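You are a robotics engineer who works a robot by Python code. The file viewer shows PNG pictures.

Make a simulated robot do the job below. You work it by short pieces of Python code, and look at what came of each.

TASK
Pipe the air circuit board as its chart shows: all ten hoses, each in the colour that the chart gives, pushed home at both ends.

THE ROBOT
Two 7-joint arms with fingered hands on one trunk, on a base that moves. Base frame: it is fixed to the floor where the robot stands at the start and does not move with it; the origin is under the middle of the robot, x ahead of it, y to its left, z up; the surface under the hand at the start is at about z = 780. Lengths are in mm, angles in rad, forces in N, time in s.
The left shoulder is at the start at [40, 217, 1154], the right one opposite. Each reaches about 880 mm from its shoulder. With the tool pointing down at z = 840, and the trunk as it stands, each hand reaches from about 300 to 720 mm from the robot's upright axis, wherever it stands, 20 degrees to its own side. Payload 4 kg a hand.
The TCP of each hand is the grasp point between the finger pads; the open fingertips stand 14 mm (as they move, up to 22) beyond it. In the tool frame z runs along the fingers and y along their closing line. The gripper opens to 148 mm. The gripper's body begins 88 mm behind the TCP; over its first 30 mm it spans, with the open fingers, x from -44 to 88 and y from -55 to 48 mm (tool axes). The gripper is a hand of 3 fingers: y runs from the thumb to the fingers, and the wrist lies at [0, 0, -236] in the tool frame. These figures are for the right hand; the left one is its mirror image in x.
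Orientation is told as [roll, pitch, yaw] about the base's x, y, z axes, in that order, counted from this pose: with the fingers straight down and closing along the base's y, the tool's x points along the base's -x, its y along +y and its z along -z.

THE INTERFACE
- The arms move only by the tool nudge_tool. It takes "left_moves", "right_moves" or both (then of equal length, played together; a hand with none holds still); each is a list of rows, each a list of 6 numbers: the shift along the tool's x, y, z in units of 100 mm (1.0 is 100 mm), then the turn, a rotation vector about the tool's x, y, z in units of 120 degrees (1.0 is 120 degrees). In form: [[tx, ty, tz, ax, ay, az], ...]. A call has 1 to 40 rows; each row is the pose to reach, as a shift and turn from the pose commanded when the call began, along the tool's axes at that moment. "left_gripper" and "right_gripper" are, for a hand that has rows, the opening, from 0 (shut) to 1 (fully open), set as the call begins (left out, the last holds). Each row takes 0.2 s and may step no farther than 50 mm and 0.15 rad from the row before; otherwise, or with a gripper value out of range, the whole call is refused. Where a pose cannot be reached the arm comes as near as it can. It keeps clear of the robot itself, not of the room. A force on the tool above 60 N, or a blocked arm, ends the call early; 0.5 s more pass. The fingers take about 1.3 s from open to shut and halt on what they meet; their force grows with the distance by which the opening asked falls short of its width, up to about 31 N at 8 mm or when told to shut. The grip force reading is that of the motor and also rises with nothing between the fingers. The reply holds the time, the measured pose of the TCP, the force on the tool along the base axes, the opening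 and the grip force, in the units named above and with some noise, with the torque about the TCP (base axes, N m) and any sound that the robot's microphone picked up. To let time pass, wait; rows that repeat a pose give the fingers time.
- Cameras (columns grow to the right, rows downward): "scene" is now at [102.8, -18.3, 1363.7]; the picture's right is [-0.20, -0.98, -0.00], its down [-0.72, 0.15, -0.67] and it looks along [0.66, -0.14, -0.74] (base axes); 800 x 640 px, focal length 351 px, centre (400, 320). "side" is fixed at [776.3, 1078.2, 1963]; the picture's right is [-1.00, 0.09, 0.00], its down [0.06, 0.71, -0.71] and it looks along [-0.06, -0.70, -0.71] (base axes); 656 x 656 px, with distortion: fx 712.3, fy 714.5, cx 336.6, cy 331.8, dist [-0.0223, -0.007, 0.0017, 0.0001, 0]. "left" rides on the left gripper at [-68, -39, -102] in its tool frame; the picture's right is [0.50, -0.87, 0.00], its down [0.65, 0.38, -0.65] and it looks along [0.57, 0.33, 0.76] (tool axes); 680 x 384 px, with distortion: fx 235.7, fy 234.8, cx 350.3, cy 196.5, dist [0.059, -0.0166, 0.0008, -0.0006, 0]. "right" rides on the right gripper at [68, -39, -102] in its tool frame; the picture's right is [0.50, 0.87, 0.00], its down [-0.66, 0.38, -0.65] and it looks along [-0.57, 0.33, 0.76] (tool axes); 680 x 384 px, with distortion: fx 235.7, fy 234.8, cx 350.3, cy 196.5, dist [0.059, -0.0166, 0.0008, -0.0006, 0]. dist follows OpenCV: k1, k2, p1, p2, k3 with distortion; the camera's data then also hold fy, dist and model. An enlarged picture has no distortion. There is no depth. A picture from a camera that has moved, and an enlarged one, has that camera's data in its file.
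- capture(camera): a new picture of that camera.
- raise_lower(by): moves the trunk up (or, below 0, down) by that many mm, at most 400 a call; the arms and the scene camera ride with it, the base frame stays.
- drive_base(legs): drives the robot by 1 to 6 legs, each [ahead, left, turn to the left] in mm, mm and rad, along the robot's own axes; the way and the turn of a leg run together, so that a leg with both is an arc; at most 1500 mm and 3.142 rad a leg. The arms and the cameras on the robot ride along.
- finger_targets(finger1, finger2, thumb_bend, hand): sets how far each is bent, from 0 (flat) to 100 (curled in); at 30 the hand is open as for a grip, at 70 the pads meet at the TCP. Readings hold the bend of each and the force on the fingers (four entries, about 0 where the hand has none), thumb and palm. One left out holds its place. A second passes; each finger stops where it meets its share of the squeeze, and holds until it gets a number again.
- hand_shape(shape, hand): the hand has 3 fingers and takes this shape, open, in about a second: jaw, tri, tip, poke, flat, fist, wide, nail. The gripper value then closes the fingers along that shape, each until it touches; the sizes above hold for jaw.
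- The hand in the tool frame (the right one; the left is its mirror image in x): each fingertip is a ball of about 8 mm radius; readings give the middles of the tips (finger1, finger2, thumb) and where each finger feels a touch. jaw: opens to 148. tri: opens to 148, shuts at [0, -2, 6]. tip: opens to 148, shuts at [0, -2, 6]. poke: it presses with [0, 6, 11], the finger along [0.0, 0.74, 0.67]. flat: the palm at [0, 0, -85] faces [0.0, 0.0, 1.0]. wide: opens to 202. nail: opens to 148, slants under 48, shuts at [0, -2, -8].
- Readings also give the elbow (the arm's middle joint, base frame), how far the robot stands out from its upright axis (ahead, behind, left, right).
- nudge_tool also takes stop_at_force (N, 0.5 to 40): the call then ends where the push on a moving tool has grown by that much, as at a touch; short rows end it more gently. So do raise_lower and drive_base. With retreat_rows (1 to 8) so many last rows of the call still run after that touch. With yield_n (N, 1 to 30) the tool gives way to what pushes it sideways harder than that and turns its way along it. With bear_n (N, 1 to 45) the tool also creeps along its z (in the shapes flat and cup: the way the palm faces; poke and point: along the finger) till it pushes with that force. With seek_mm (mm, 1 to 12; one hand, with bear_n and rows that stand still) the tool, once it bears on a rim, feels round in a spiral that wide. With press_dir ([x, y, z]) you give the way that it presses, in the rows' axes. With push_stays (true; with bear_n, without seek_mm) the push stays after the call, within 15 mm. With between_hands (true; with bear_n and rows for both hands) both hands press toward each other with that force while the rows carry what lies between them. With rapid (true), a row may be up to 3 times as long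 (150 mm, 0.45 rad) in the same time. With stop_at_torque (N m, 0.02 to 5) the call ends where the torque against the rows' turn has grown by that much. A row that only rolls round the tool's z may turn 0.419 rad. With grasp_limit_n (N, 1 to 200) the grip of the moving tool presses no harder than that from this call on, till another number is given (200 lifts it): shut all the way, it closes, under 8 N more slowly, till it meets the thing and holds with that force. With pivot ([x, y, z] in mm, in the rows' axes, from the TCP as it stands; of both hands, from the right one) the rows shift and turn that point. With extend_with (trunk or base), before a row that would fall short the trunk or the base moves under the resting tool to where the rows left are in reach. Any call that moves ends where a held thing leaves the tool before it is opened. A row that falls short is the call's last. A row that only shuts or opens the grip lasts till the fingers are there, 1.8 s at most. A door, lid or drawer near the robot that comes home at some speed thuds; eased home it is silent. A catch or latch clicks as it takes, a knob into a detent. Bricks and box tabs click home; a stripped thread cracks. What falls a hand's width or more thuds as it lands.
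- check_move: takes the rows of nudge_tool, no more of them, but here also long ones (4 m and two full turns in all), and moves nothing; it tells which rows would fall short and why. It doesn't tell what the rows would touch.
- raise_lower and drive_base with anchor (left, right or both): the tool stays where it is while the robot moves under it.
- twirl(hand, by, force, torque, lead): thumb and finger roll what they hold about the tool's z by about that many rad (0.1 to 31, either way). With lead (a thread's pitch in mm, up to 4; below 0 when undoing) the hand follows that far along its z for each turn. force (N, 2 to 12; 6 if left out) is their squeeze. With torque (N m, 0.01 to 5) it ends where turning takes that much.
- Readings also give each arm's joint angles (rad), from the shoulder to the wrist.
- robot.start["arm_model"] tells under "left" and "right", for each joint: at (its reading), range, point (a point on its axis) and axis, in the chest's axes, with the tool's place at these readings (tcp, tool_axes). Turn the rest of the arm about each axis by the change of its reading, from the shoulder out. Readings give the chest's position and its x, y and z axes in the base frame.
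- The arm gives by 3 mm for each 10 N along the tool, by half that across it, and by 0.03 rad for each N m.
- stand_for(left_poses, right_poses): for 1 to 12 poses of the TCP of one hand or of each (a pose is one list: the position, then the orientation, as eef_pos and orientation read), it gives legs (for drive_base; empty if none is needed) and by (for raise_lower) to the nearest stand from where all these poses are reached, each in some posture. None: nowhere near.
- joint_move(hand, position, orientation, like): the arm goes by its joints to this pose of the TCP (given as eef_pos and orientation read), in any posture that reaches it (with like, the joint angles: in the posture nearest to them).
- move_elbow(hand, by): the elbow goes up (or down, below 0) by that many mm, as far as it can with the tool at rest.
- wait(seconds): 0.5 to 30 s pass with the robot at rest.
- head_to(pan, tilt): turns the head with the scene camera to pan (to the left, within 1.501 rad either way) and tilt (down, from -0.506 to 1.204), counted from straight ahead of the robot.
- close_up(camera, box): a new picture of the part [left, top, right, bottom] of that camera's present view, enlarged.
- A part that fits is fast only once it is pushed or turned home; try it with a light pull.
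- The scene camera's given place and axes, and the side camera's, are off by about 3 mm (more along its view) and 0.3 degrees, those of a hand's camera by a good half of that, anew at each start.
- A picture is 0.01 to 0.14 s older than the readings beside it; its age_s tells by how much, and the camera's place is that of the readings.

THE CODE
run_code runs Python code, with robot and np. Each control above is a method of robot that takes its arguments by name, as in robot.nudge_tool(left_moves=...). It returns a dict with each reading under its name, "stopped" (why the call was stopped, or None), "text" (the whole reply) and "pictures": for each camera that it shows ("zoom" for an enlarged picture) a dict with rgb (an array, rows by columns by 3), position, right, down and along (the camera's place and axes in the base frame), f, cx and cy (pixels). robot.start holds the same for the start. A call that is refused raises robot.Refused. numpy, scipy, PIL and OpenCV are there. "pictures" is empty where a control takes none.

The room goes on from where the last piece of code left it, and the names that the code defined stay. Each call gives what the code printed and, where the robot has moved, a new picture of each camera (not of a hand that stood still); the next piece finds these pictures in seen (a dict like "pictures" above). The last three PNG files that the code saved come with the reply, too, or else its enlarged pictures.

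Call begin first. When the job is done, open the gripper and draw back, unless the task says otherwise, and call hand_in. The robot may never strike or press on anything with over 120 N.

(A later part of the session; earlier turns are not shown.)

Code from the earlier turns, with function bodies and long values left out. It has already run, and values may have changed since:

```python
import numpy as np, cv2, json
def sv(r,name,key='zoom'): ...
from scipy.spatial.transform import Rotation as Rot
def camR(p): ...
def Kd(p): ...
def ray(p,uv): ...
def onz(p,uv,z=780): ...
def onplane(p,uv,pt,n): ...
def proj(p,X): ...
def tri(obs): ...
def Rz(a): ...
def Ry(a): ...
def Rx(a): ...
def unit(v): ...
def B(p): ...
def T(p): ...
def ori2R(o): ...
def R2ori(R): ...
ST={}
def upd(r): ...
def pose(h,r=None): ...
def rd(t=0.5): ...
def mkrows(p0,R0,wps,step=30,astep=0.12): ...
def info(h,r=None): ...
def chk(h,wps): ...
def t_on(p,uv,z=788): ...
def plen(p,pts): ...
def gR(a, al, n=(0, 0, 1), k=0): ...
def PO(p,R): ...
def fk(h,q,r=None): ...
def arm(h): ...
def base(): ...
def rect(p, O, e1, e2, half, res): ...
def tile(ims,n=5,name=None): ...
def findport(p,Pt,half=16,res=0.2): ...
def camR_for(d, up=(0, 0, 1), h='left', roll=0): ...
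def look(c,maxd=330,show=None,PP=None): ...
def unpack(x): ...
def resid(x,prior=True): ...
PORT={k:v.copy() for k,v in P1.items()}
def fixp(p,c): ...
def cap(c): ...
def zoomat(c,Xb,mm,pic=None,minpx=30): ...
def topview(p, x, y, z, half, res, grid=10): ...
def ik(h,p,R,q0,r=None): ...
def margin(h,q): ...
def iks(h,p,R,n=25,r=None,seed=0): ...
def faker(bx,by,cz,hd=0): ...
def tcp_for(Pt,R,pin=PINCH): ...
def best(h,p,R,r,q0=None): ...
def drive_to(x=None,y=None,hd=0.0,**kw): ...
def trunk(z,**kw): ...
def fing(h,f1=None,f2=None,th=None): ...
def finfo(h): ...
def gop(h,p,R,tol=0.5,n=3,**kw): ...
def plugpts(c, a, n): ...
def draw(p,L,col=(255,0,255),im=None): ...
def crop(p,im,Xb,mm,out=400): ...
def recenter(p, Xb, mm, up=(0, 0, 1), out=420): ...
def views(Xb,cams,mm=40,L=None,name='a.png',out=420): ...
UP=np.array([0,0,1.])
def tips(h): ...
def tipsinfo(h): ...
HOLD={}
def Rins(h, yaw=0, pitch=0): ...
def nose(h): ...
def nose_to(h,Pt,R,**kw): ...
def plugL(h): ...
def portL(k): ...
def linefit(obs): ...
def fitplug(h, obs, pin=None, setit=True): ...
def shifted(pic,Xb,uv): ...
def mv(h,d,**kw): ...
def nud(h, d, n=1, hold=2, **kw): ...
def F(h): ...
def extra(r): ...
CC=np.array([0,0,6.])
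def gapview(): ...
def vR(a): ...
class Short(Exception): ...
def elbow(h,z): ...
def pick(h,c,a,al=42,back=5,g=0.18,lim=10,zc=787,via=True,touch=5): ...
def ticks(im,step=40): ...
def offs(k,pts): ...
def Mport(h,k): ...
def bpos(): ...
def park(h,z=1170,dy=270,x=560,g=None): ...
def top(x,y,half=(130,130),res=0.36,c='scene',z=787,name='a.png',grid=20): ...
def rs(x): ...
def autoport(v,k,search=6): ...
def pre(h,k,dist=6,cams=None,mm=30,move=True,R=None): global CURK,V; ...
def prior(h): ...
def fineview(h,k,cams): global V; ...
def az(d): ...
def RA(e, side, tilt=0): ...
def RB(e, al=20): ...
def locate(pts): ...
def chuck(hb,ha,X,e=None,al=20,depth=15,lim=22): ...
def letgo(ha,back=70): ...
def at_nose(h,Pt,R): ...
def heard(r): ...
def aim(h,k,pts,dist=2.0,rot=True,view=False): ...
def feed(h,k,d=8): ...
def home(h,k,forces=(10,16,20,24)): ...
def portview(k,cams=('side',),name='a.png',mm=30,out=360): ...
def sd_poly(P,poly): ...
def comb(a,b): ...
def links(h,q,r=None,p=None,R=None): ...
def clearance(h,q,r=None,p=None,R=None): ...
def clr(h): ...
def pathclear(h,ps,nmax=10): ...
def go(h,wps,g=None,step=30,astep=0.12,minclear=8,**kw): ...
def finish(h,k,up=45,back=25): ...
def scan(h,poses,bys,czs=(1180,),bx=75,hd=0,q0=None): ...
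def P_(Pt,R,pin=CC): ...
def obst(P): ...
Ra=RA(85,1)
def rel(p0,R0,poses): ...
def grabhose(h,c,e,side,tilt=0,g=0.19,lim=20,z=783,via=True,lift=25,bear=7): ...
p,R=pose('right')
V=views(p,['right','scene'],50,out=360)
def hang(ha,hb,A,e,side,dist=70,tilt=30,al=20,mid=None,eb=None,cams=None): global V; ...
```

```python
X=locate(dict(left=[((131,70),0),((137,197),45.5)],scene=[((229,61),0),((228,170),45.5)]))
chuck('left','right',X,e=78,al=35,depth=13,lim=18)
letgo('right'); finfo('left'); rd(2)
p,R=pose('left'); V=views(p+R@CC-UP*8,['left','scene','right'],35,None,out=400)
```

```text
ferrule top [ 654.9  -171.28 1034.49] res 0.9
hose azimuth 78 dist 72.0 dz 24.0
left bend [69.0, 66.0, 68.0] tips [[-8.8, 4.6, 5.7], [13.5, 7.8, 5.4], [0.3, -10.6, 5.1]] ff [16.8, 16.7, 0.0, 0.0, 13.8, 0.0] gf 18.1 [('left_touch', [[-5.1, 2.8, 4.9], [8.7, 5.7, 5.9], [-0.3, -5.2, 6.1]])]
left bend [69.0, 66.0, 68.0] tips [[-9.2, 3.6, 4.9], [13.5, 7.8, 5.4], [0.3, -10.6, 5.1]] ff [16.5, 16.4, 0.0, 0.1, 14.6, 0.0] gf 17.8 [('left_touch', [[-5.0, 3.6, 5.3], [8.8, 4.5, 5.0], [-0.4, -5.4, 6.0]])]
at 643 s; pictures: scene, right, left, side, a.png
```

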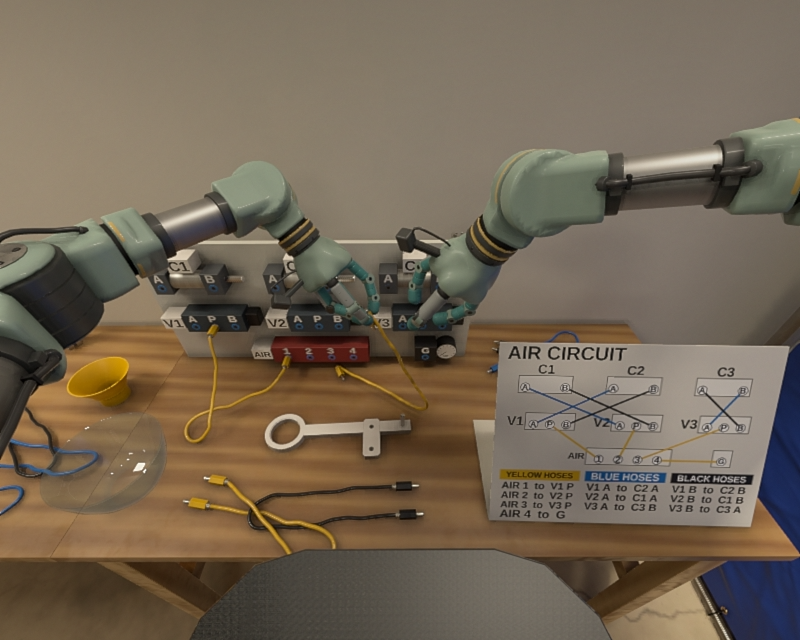

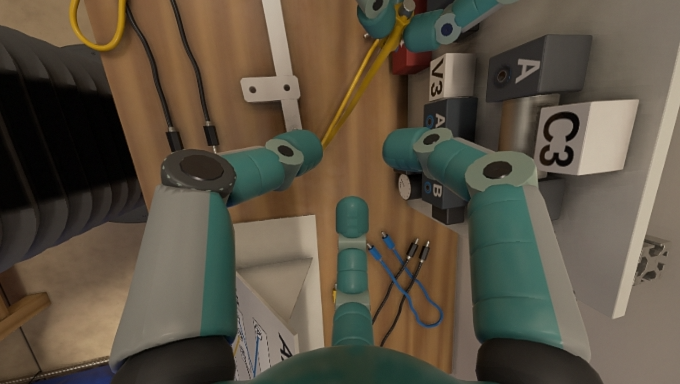

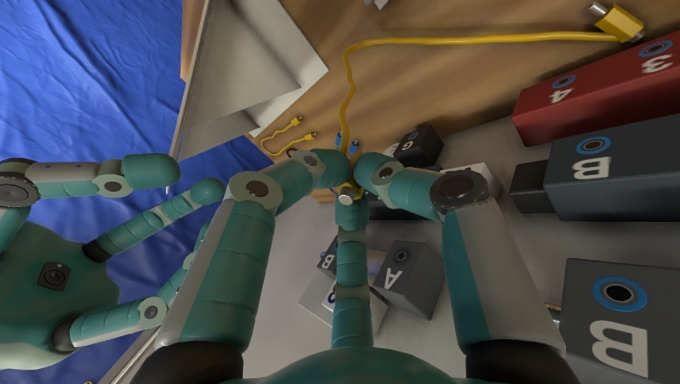

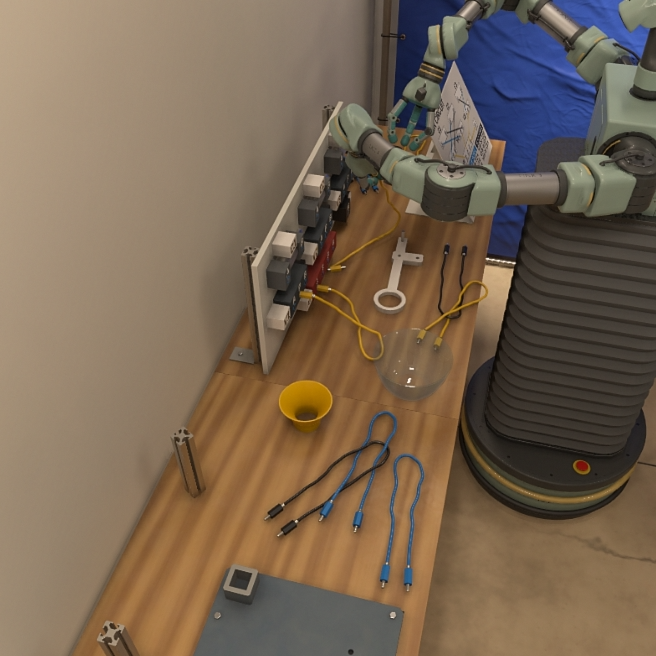

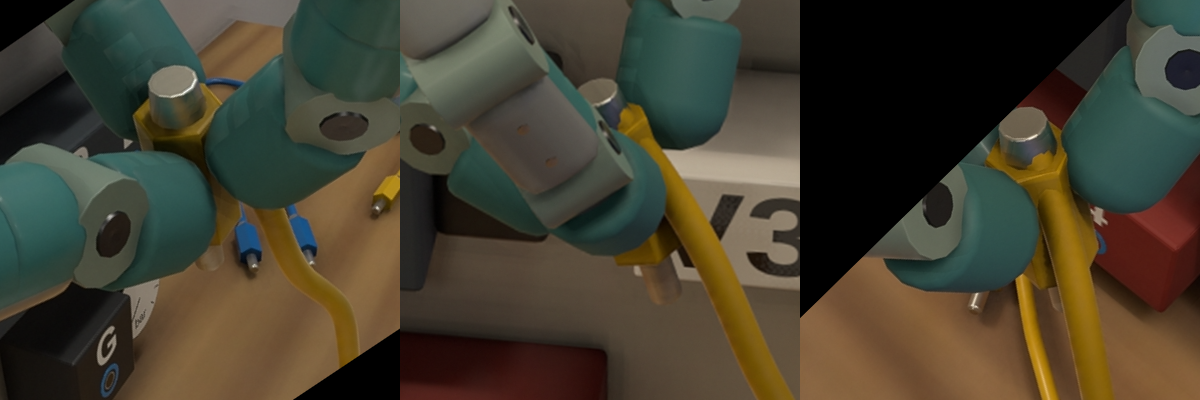

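```python
fitplug('left',[(V['left'],(173,82),46),(V['left'],(209,260),0.4),(V['scene'],(199,92),46),(V['scene'],(266,293),0.4),(V['right'],(223,123),46)])
print('alpha',np.degrees(np.arccos(HOLD['left']['ax'][2])))
Ri=Rins('left'); print(T(Ri[:,2]))
scan('left',[at_nose('left',PORT['A4']+[10,0,0],Ri),at_nose('left',PORT['G']+[10,0,0],Ri),at_nose('left',PORT['G']+[-30,0,0],Ri)],[-230,-300])
```

```text
nose [ 5.62 -8.86 38.17] ax [ 0.03 -0.34  0.94] world [ 657.63 -183.19  989.49] [-0.03 -0.26 -0.97] res 0.82
alpha 19.971634409271953
[ 0.94  0.02 -0.34]
left -230 1180 ok m0.72 q7 -0.8 elz 1027 tool (28, 'body') | ok m0.42 q7 -0.7 elz 1021 pin (12, 'body') | ok m0.43 q7 -0.6 elz 1021 pin (3, 'body')
left -300 1180 ok m0.79 q7 -0.9 elz 1027 tool (28, 'body') | ok m0.60 q7 -0.7 elz 1027 pin (12, 'body') | ok m0.61 q7 -0.6 elz 1027 pin (3, 'body')
at 643 s; pictures: none, as the robot has not moved
```

```python
go('right',[(B([560,-420,1190]),RA(60,1,30))],quiet=True); clr('right')
def carry(h,k,zhigh=None,mid=True):
    Ri=Rins(h); p,R=pose(h); n=nose(h); P=PORT[k]; zh=zhigh or max(P[2]+70,960)
    Rm=R@Rot.from_rotvec(Rot.from_matrix(R.T@Ri).as_rotvec()*0.55).as_matrix()
    w=[at_nose(h,[min(n[0],650),(n[1]+P[1])/2,max(zh,(n[2]+zh)/2)],Rm),at_nose(h,[700,P[1],zh],Ri),at_nose(h,P-[28,0,0],Ri)]
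    go(h,w,step=20,astep=0.08,quiet=True); arm(h); clr(h)
carry('left','A4'); pre('left','A4',6,cams=['left','side','right']); clr('left')
```

```text
right clear {}
left q [1.276, 0.382, -2.169, 1.789, 0.386, -1.759, -0.436] elbow [ 446.  101. 1075.] wrist [ 455. -124.  909.]
left clear {'pin': (61, 'body'), 'tool': (27, 'body'), 'table': (40, 'body')}
left port shift [3. 8.] 0.77 left port [147. 164.] nose [168. 192.] crimp [386. 358.]
side port [ 53. 199.] nose [101. 219.] crimp [457. 275.]
left clear {'pin': (66, 'body'), 'tool': (27, 'body'), 'table': (40, 'body')}
at 658 s; pictures: scene, right, left, side, a.png
```

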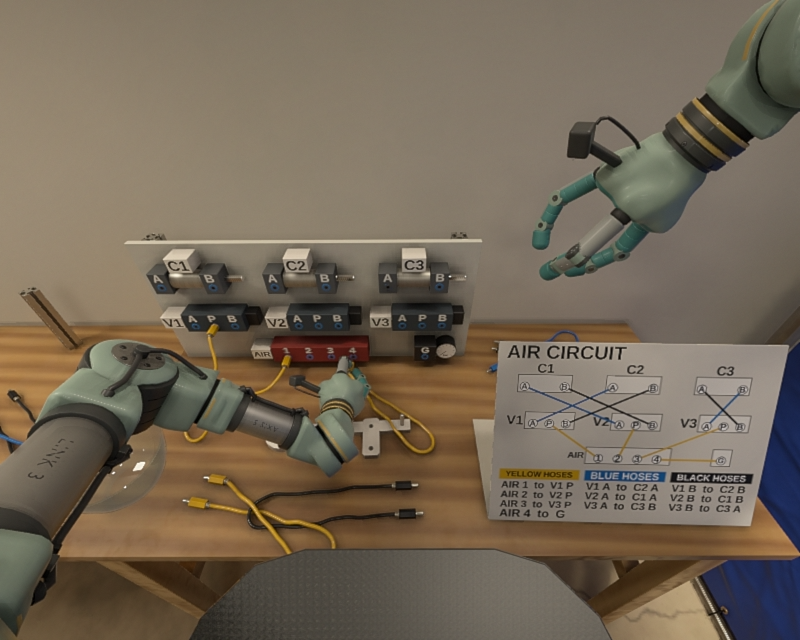

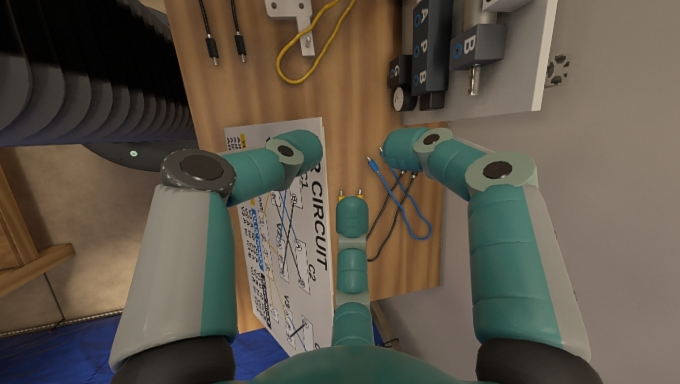

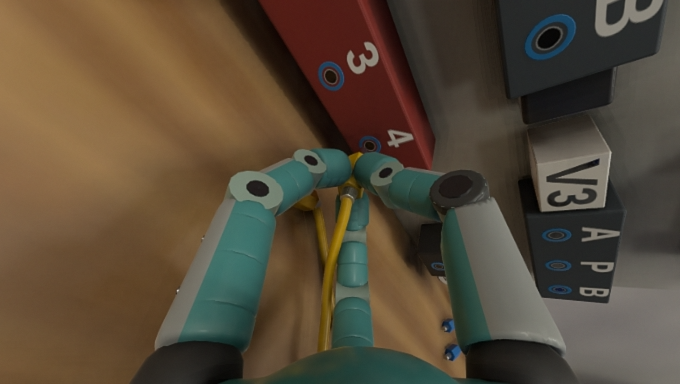

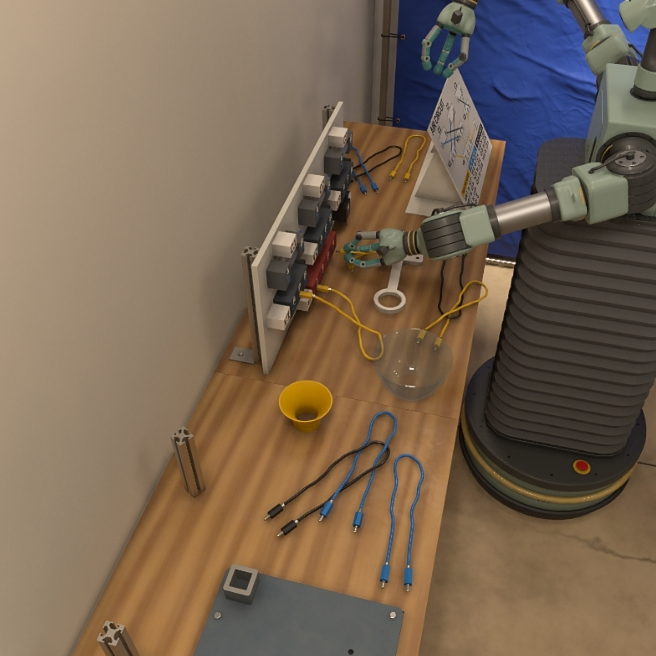

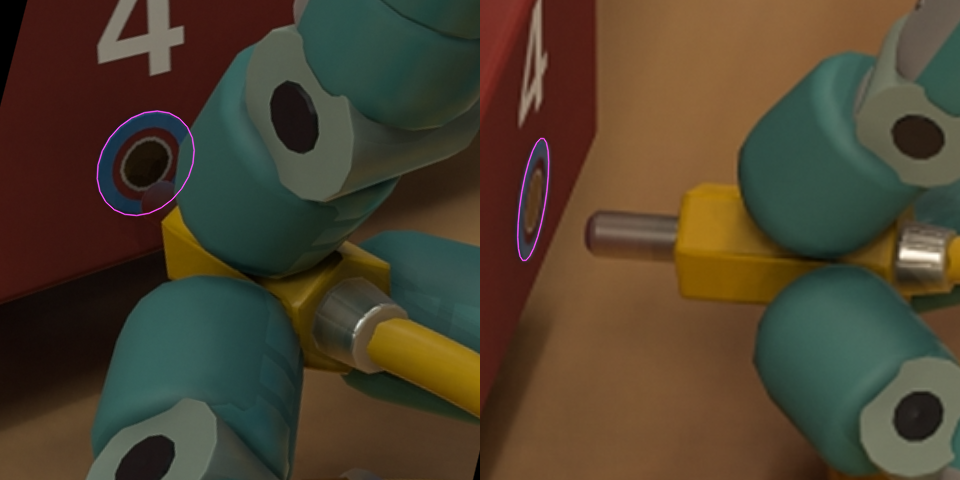

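```python
def plugin(h,k,pts,fin=True,**kw):
    aim(h,k,pts); clr(h)
    ok=feed(h,k) and home(h,k)
    print('snap',ok); 
    if ok and fin: finish(h,k,**kw)
    if not ok: portview(k,(h,'side'),name='b.png')
    return ok
fitplug('left',[(V['left'],(162,202),0.4),(V['left'],(383,340),46),(V['side'],(110,233),0.4),(V['side'],(198,238),12),(V['side'],(470,260),46)],setit=False)
if plugin('left','A4',dict(left=[((162,202),0.4),((383,340),46)],side=[((110,233),0.4),((198,238),12),((470,260),46)])):
    park('left'); _=top(630,-200,(170,130),0.45)
```

```text
nose [ 3.24 -8.4  36.71] ax [ 0.01 -0.26  0.97] world [ 739.43 -117.34  820.92] [ 1.    0.01 -0.08] res 0.46
nose [ 3.24 -8.4  36.71] ax [ 0.01 -0.26  0.97] world [ 739.43 -117.34  820.92] [ 1.    0.01 -0.08] res 0.46
tool z [ 0.97  0.01 -0.26]
left clear {'pin': (65, 'body'), 'tool': (17, 'body'), 'table': (30, 'body')}
feed [ 7.7 -0.9 -0.6] F [-3.5  0.2 -0.1] None []
10 [ 2.5 -1.3 -1. ] [-6.7 -0.2  0.4] [-0.02  0.02  0.04] None []
16 [ 9.6  0.2 -0.5] [-12.2   0.1   1.3] [0.01 0.02 0.02] None ['heard: snap']
snap True
pull [ 4.  -2.6  0.3]
held True F after [-0.1  0.4  0.8]
at 675 s; pictures: scene, left, side, a.png
```

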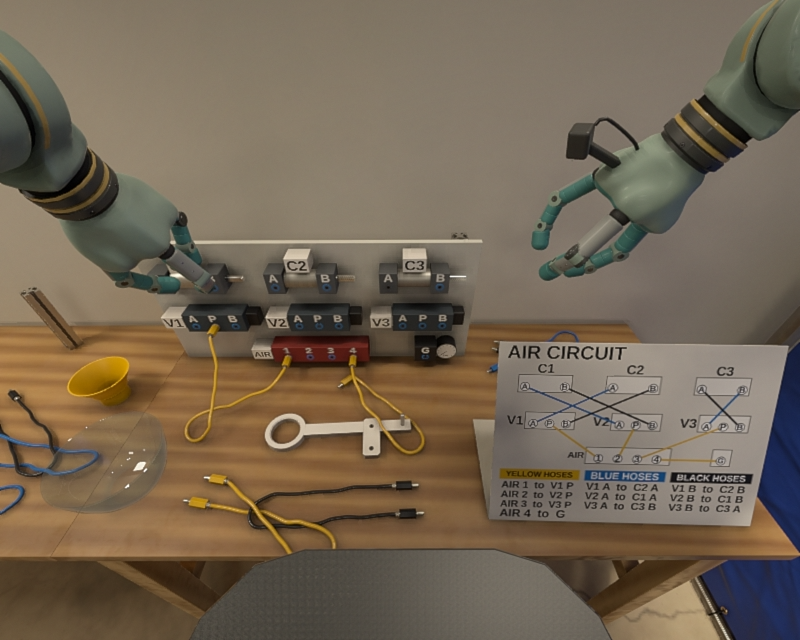

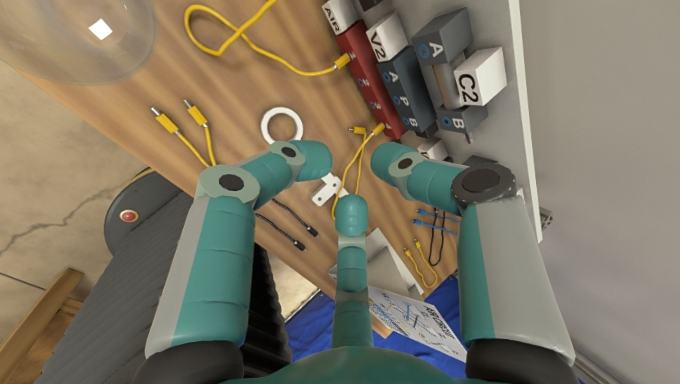

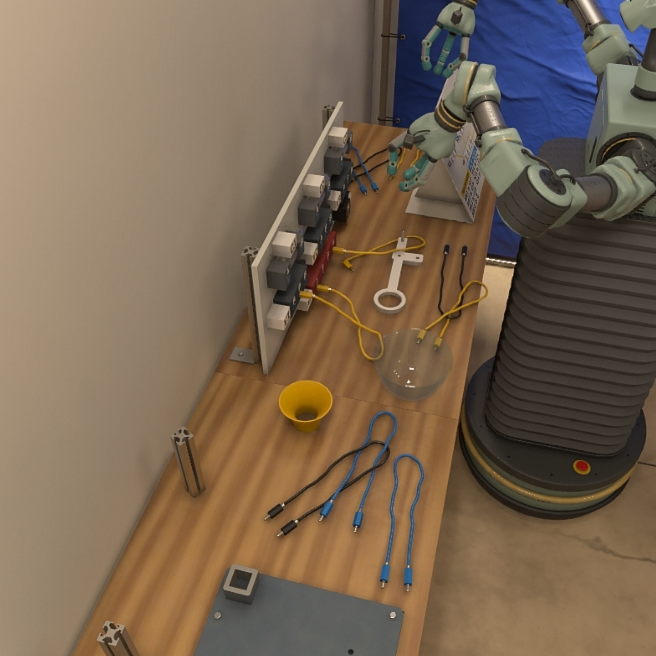

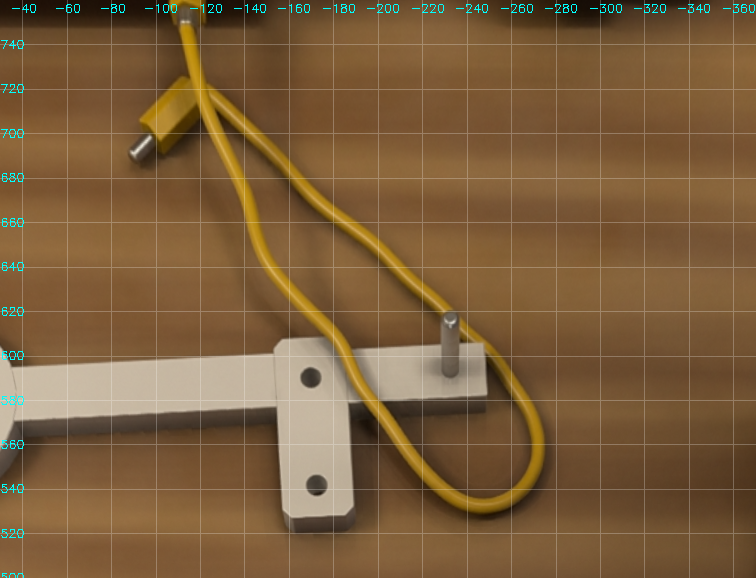

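```python
import inspect
names=['pose','info','arm','clr','finfo','tips','F','rd','go','gop','nud','fing','elbow','drive_to','trunk','bpos','park','scan','P_','at_nose','gR','RB','RA','az','tcp_for','Rins','nose','views','portview','fineview','zoomat','cap','tri','tile','sv','top','grabhose','hang','locate','chuck','letgo','fitplug','carry','pre','plugin','aim','feed','home','finish']
top(640,-190,(150,150),0.4);
```

```text
at 675 s; pictures: a.png
```

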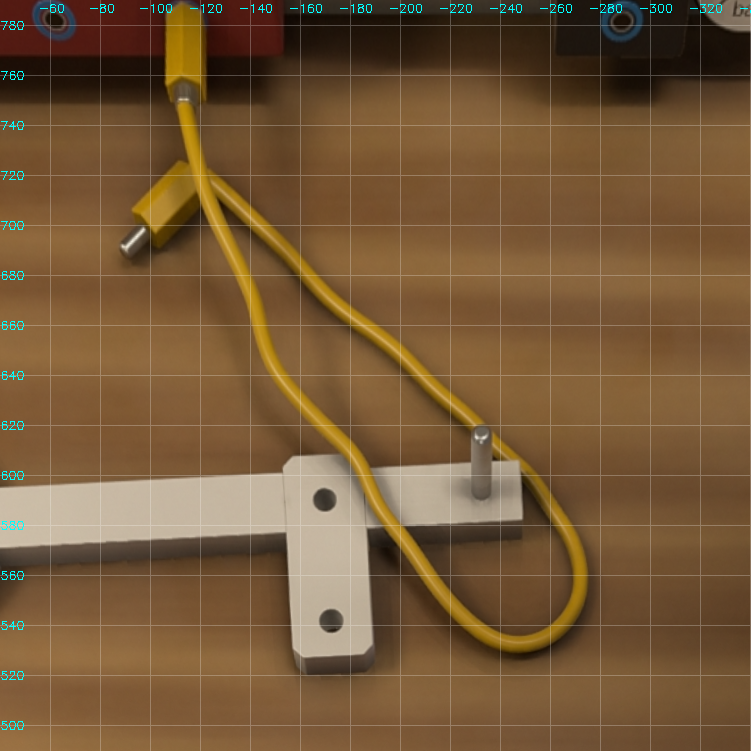

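```python
scan('right',[P_([667,-180,783],RA(45,-1)),P_([667,-180,783],RA(45,1)),(B([620,-250,1010]),RA(80,-1,30)),(B([620,-250,1010]),RA(80,1,30))],[-232,-300])
scan('left',[P_(PORT['G']-[28,0,0],gR([1,0,0],25)),P_([630,-180,975],RB(80,45)),P_([630,-180,975],RB(60,45))],[-232,-300])
arm('left');arm('right')
```

```text
right -232 1180 ok m0.20 q7 -1.2 elz 1112 board (30, 'fore') | ok m0.20 q7 2.0 elz 1112 board (26, 'body') | ok m0.44 q7 -1.9 elz 1295 chart (36, 'cam') | ok m0.44 q7 1.3 elz 1295 chart (49, 'body')
right -300 1180 BAD m0.01 q7 -1.2 elz 1090 board (46, 'body') | BAD m0.01 q7 2.0 elz 1090 board (37, 'body') | ok m0.45 q7 -1.8 elz 1297 chart (36, 'cam') | ok m0.45 q7 1.4 elz 1297 chart (49, 'body')
left -232 1180 ok m0.43 q7 -0.8 elz 1038 pin (16, 'body') | ok m0.10 q7 -0.9 elz 1194 board (47, 'wrist') | ok m0.01 q7 -1.0 elz 1151 board (3, 'wrist')
left -300 1180 ok m0.60 q7 -0.8 elz 1044 pin (16, 'body') | ok m0.04 q7 -1.0 elz 1191 board (47, 'wrist') | ok m0.01 q7 -0.9 elz 1139 board (3, 'wrist')
left q [2.122, 0.995, -1.618, 2.129, 2.161, -1.862, -1.424] elbow [ 307.  280. 1308.] wrist [ 437.   41. 1374.]
right q [2.332, 0.916, -1.951, 1.871, 2.529, -1.367, 1.792] elbow [ 303. -716. 1354.] wrist [ 495. -518. 1397.]
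at 675 s; pictures: none, as the robot has not moved
```

```python
scan('left',[P_([620,-130,975],RB(90,45)),P_([620,-130,975],RB(110,45)),P_([600,-180,975],RB(100,45)),P_([600,-180,975],RB(100,40))],[-232])
R=RA(45,1); P=np.array([667,-180,0.])
go('right',[(B([600,-280,1120]),RA(50,1,10)),(tcp_for(P+[0,0,900],R,CC),R)],g=0.19,quiet=True); arm('right'); clr('right')
V=views(B([667,-180,790]),['right','side','scene'],80,out=400)
```

```text
left -232 1180 ok m0.18 q7 -0.9 elz 1208 board (79, 'body') | ok m0.46 q7 -0.4 elz 1241 board (101, 'body') | ok m0.49 q7 -0.6 elz 1236 board (110, 'body') | ok m0.49 q7 -0.5 elz 1253 board (109, 'body')
right q [1.667, -0.113, -2.044, 0.888, 2.402, -1.504, 2.14] elbow [ 477. -372. 1216.] wrist [ 662. -176. 1144.]
right clear {'board': (27, 'body')}
at 679 s; pictures: scene, right, side, a.png
```

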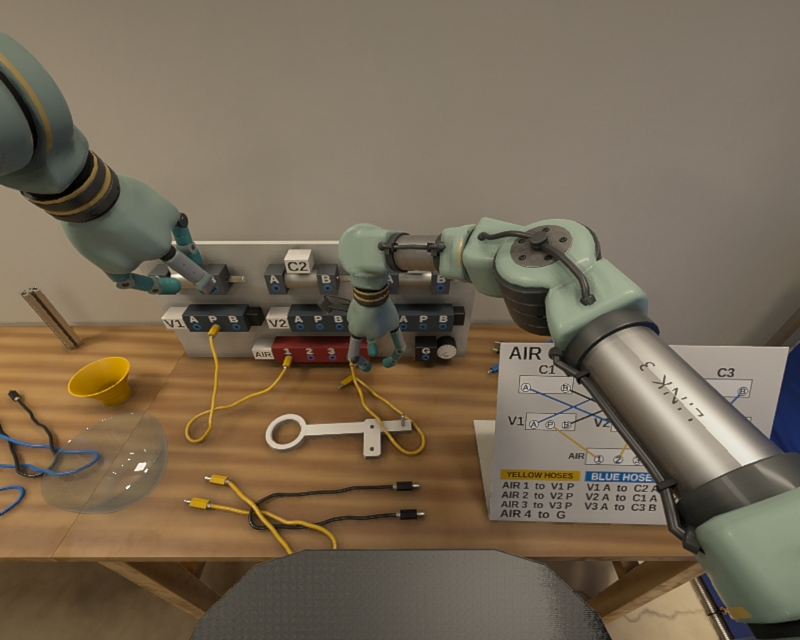

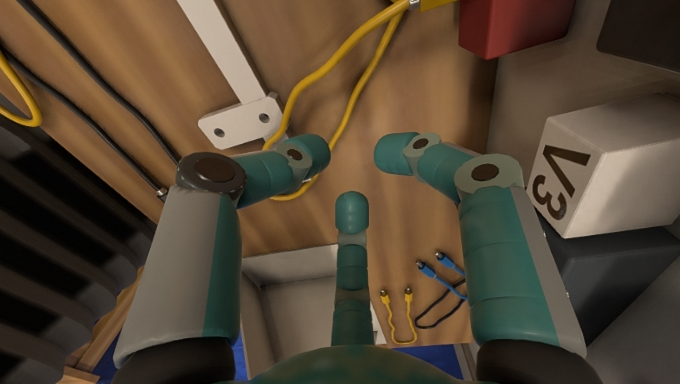

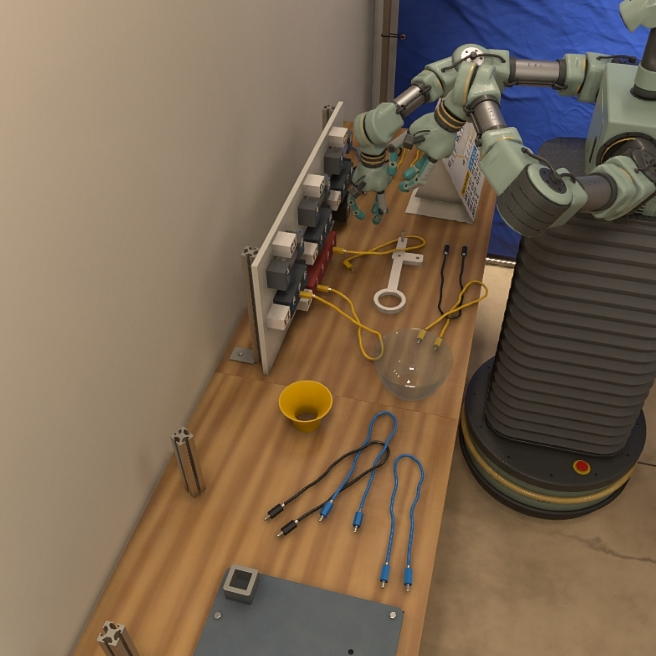

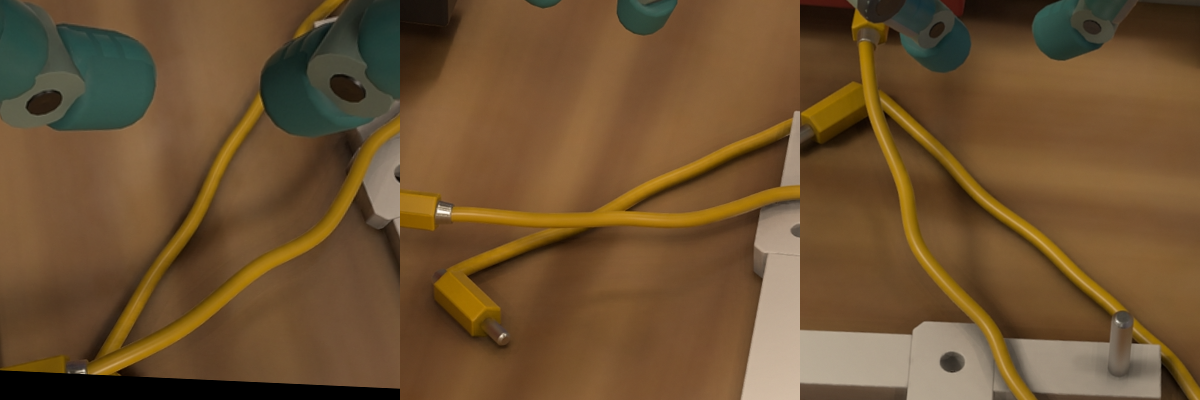

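```python
grabhose('right',(667,-180),45,1,via=False)
V=views(B([667,-180,805]),['right','side','scene'],80,out=400)
```

```text
down: tips [[688.6, -173.6, 789.2], [662.1, -200.7, 788.9], [651.3, -163.5, 789.1]] F [-0.9 -0.6  5.8] [2.3, 4.1, 0.0, 0.0, 0.0, 0.1]
shut z [788.3 789.9 788.6] [ 0.7 -0.4  7.7]
tips [[5.2, 4.2, 7.2], [-3.9, 5.1, 4.7], [0.3, -6.5, 6.9]] w 0.0 None
at 691 s; pictures: scene, right, side, a.png
```

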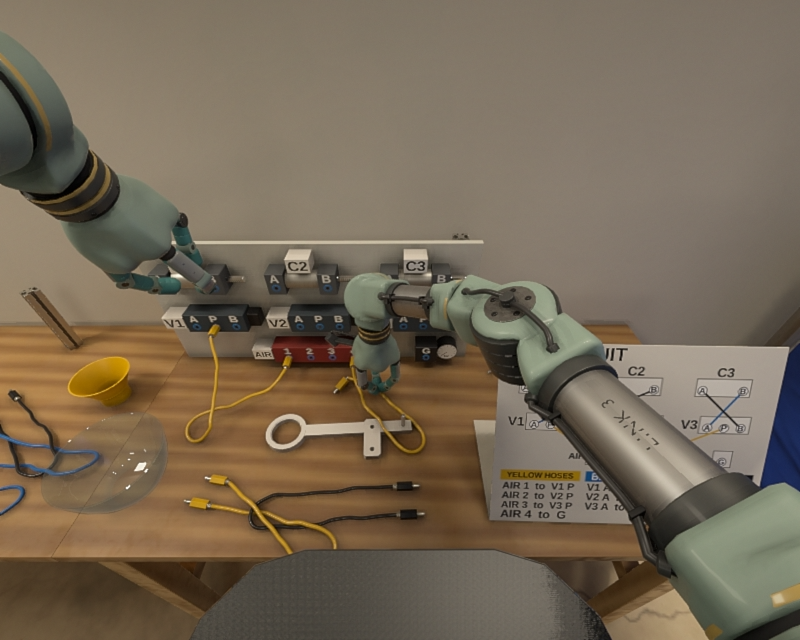

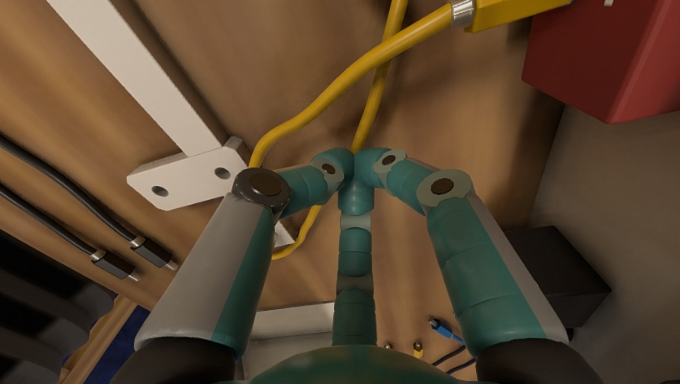

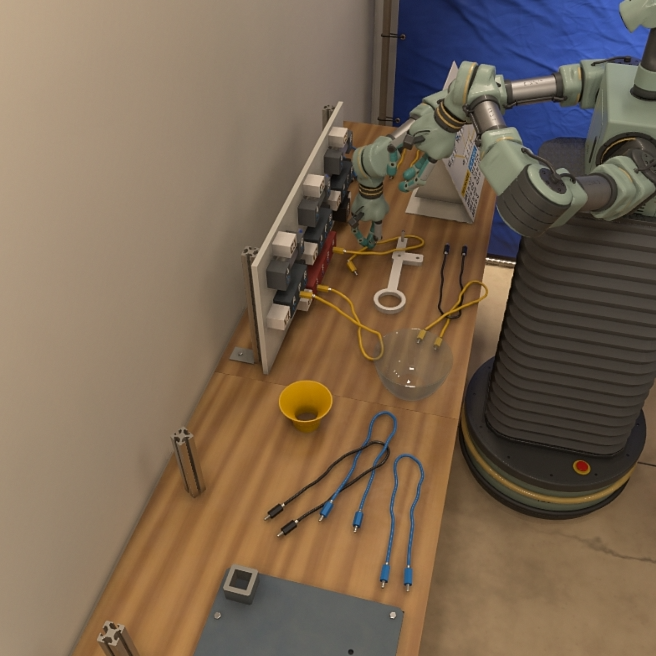

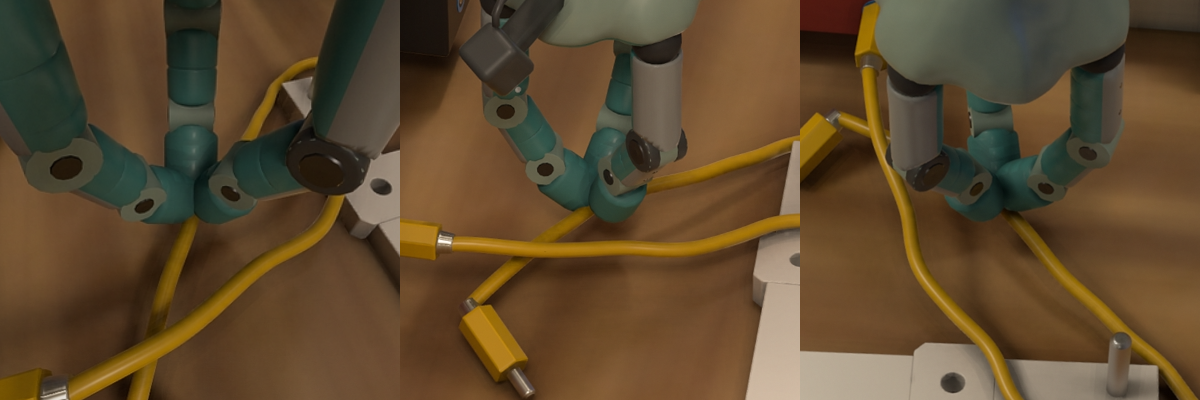

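```python
R=RA(45,1)
go('right',[(B([664,-262,825]),R),(B([655,-262,900]),R)],step=12,quiet=True); clr('right')
V0=views(B([660,-220,850]),['side','scene'],130,out=400,name='b.png')
hang('right','left',[610,-235,1010],80,1,al=45,eb=100,mid=[(B([635,-255,980]),RA(55,1,10))])
```

```text
Traceback (most recent call last):
  File "code93", line 2, in <module>
    go('right',[(B([664,-262,825]),R),(B([655,-262,900]),R)],step=12,quiet=True); clr('right')
    ~~^^^^^^^^^^^^^^^^^^^^^^^^^^^^^^^^^^^^^^^^^^^^^^^^^^^^^^^^^^^^^^^^^^^^^^^^^^
  File "code77", line 40, in go
    if bad: raise Short('too near: %s of %d'%(bad,len(ps)))
            ^^^^^^^^^^^^^^^^^^^^^^^^^^^^^^^^^^^^^^^^^^^^^^^
Short: too near: {'chart': (18, 'fore', 2)} of 5
at 691 s; pictures: none, as the robot has not moved
```

```python
arm('right'); clr('right')
elbow('right',1200); clr('right')
R=RA(45,1)
for w in ([(B([664,-250,835]),R),(B([655,-255,900]),R)],[(B([655,-240,840]),R),(B([650,-250,900]),R)]):
    p0,R0=pose('right'); print(pathclear('right',mkrows(p0,R0,w,20,0.2)))
```

```text
right q [1.478, -0.154, -2.032, 0.737, 2.255, -1.422, 2.054] elbow [ 472. -359. 1149.] wrist [ 664. -179. 1057.]
right clear {'chart': (56, 'fore'), 'board': (25, 'body')}
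right q [1.587, -0.23, -2.4, 0.742, 2.604, -1.241, 1.908] elbow [ 469. -338. 1178.] wrist [ 664. -178. 1058.]
right clear {'board': (26, 'body')}
{'chart': (52, 'fore', 3), 'board': (27, 'body', 0), 'wall': (130, 'body', 0), 'bowl': (325, 'cam', 0), 'funnel': (458, 'cam', 0), 'pin': (95, 'body', 2), 'tool': (111, 'body', 0), 'posts': (705, 'cam', 0), 'table': (122, 'body', 0)}
{'chart': (62, 'fore', 3), 'board': (29, 'body', 0), 'wall': (132, 'body', 0), 'bowl': (322, 'cam', 0), 'funnel': (455, 'cam', 0), 'pin': (96, 'body', 0), 'tool': (112, 'body', 0), 'posts': (702, 'cam', 0), 'table': (123, 'body', 0)}
at 692 s; pictures: scene, side
```

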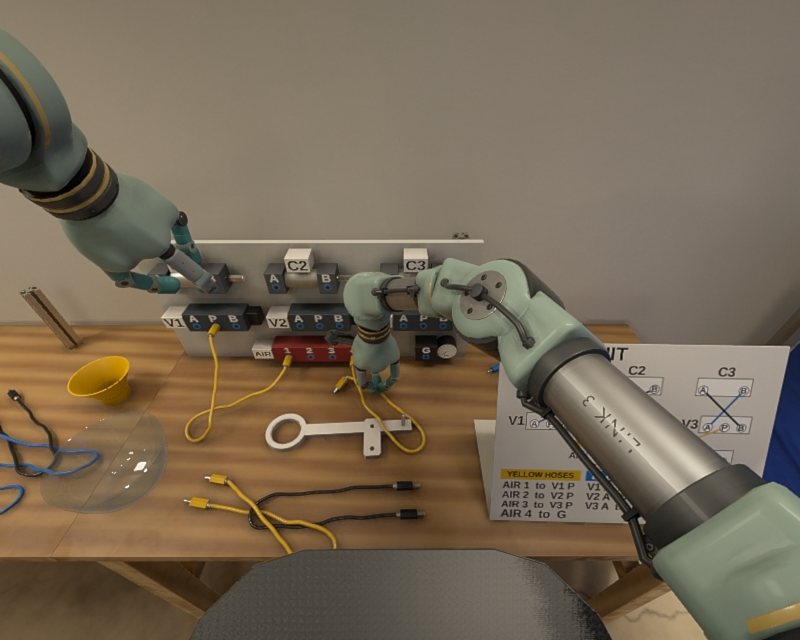

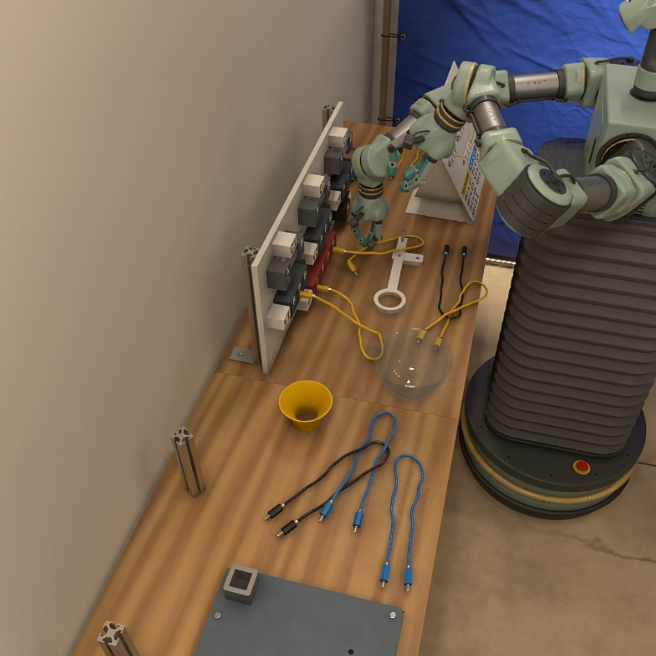

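```python
R=RA(45,1)
go('right',[(B([660,-250,832]),R),(B([650,-255,900]),R)],step=12,quiet=True); clr('right')
V0=views(B([660,-200,850]),['right','side','scene'],130,out=400,name='a.png')
```

```text
right clear {'board': (43, 'body')}
at 696 s; pictures: scene, right, side, a.png
```

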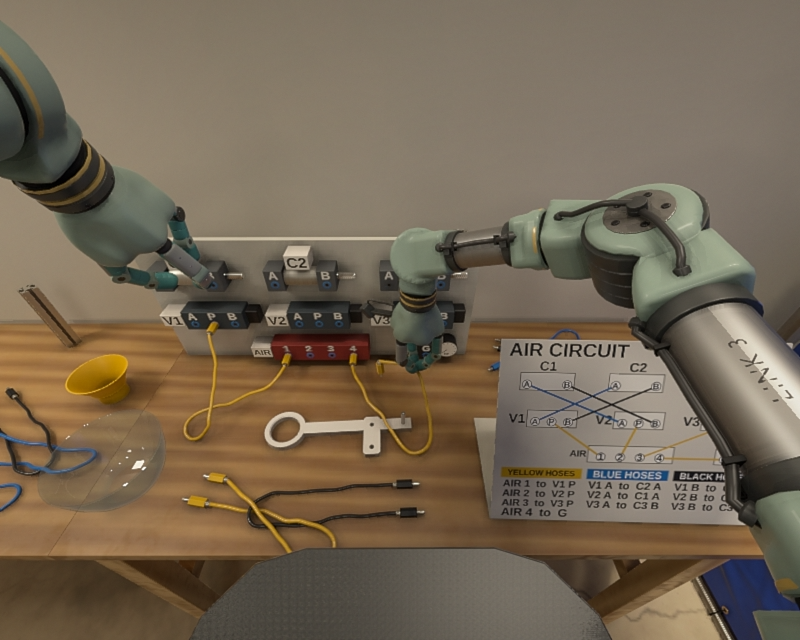

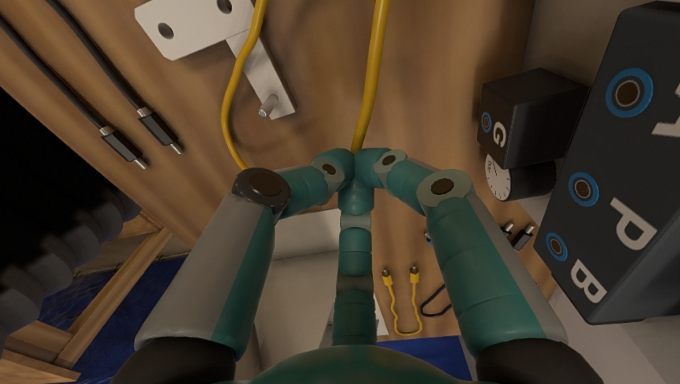

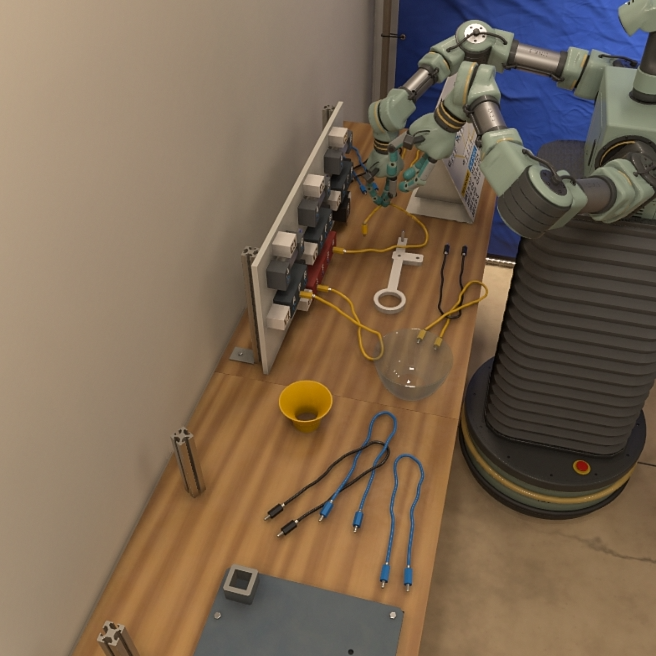

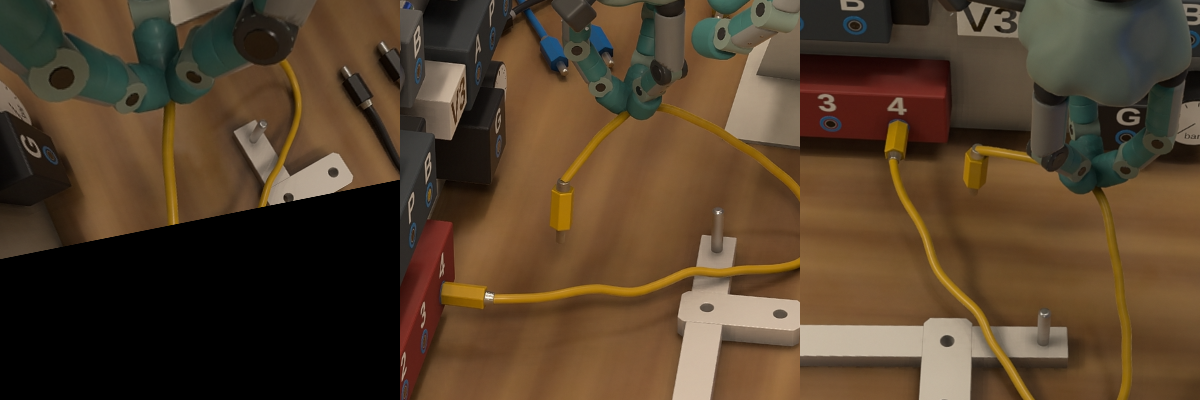

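```python
hang('right','left',[615,-240,1010],72,1,al=45,eb=100,mid=[(B([640,-255,975]),RA(52,1,8))])
```

```text
right clear {'chart': (50, 'body')}
left q [1.794, 0.976, -1.782, 1.824, 2.47, -1.031, -0.496] elbow [ 341.  276. 1231.] wrist [ 551.   91. 1219.]
at 709 s; pictures: scene, right, left, side, a.png
```

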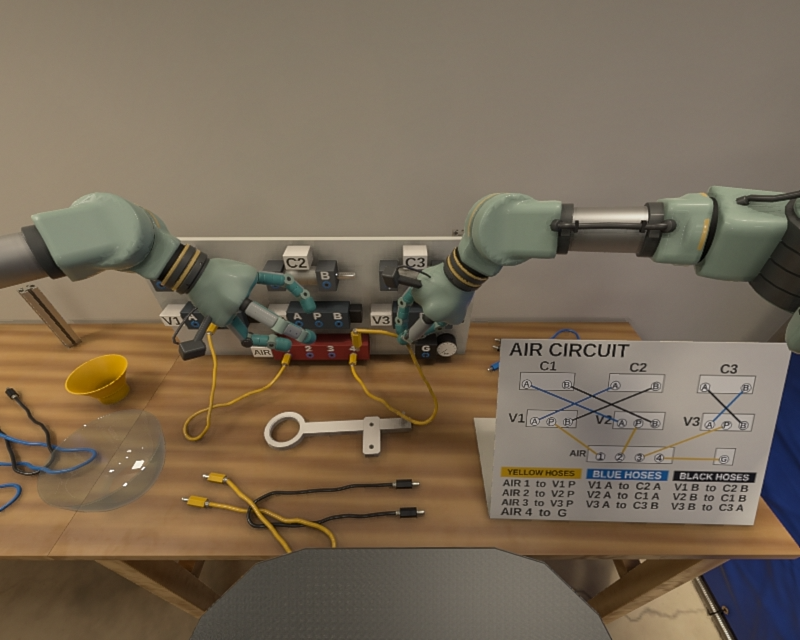

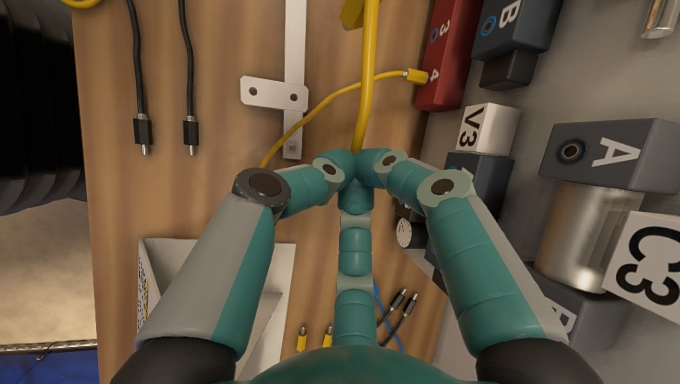

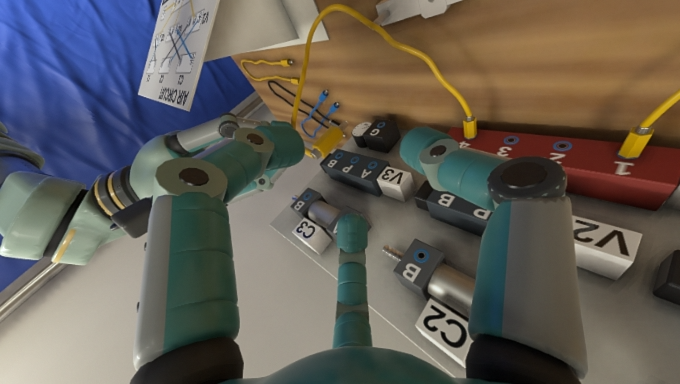

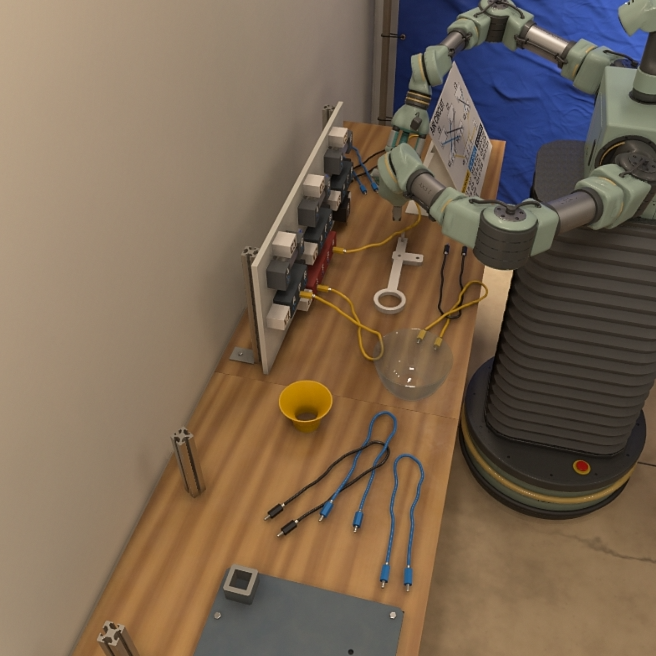

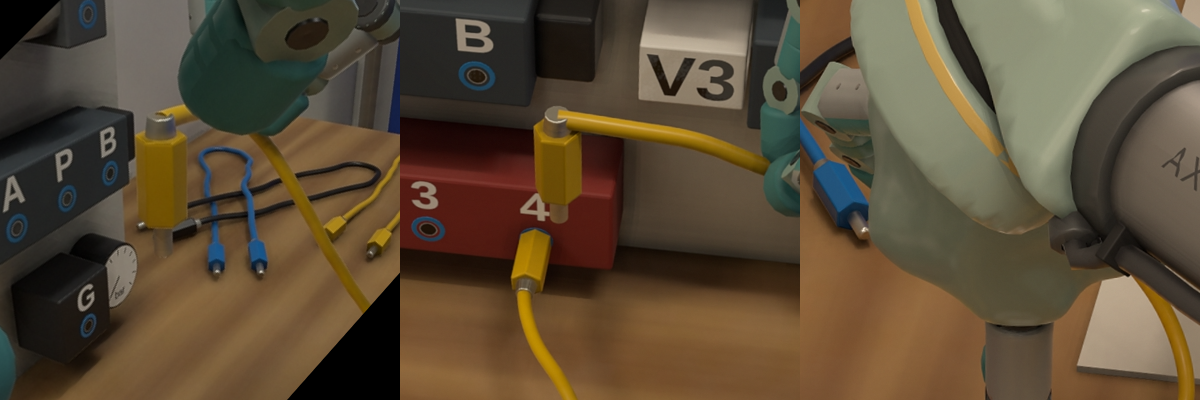

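```python
X=locate({'left':[((160,118),0),((164,254),45.5)],'scene':[((156,114),0),((159,220),45.5)]})
scan('left',[P_(X-[0,0,15],RB(e,45)) for e in (80,88,95)],[-232])
```

```text
ferrule top [ 607.59 -156.42 1026.18] res 1.2
left -232 1180 ok m0.04 q7 -0.9 elz 1228 board (81, 'wrist') | ok m0.14 q7 -0.8 elz 1238 board (89, 'body') | ok m0.25 q7 -0.7 elz 1247 board (97, 'body')
at 709 s; pictures: none, as the robot has not moved
```

```python
chuck('left','right',X,e=95,al=46,depth=15,lim=20)
letgo('right'); rd(0.5); finfo('left')
V=views(B(nose('left')+[0,0,20]),['left','scene','right'],40,out=400)
```

```text
hose azimuth 95 dist 83.0 dz 16.0
left bend [67.0, 68.0, 67.0] tips [[-12.7, 7.1, 4.7], [10.7, 5.5, 5.0], [0.6, -11.3, 4.1]] ff [18.2, 18.0, 0.1, 0.0, 13.0, 0.0] gf 20.1 [('left_touch', [[-7.5, 5.2, 4.0], [6.5, 4.0, 4.7], [0.4, -5.9, 6.2]])]
left bend [68.0, 68.0, 67.0] tips [[-11.6, 6.1, 5.2], [11.1, 5.3, 4.9], [0.6, -11.3, 4.1]] ff [17.6, 18.0, 0.0, 0.0, 15.9, 0.0] gf 20.3 [('left_touch', [[-7.3, 3.9, 3.7], [7.0, 2.7, 3.7], [0.2, -5.4, 6.2]])]
at 720 s; pictures: scene, right, left, side, a.png
```

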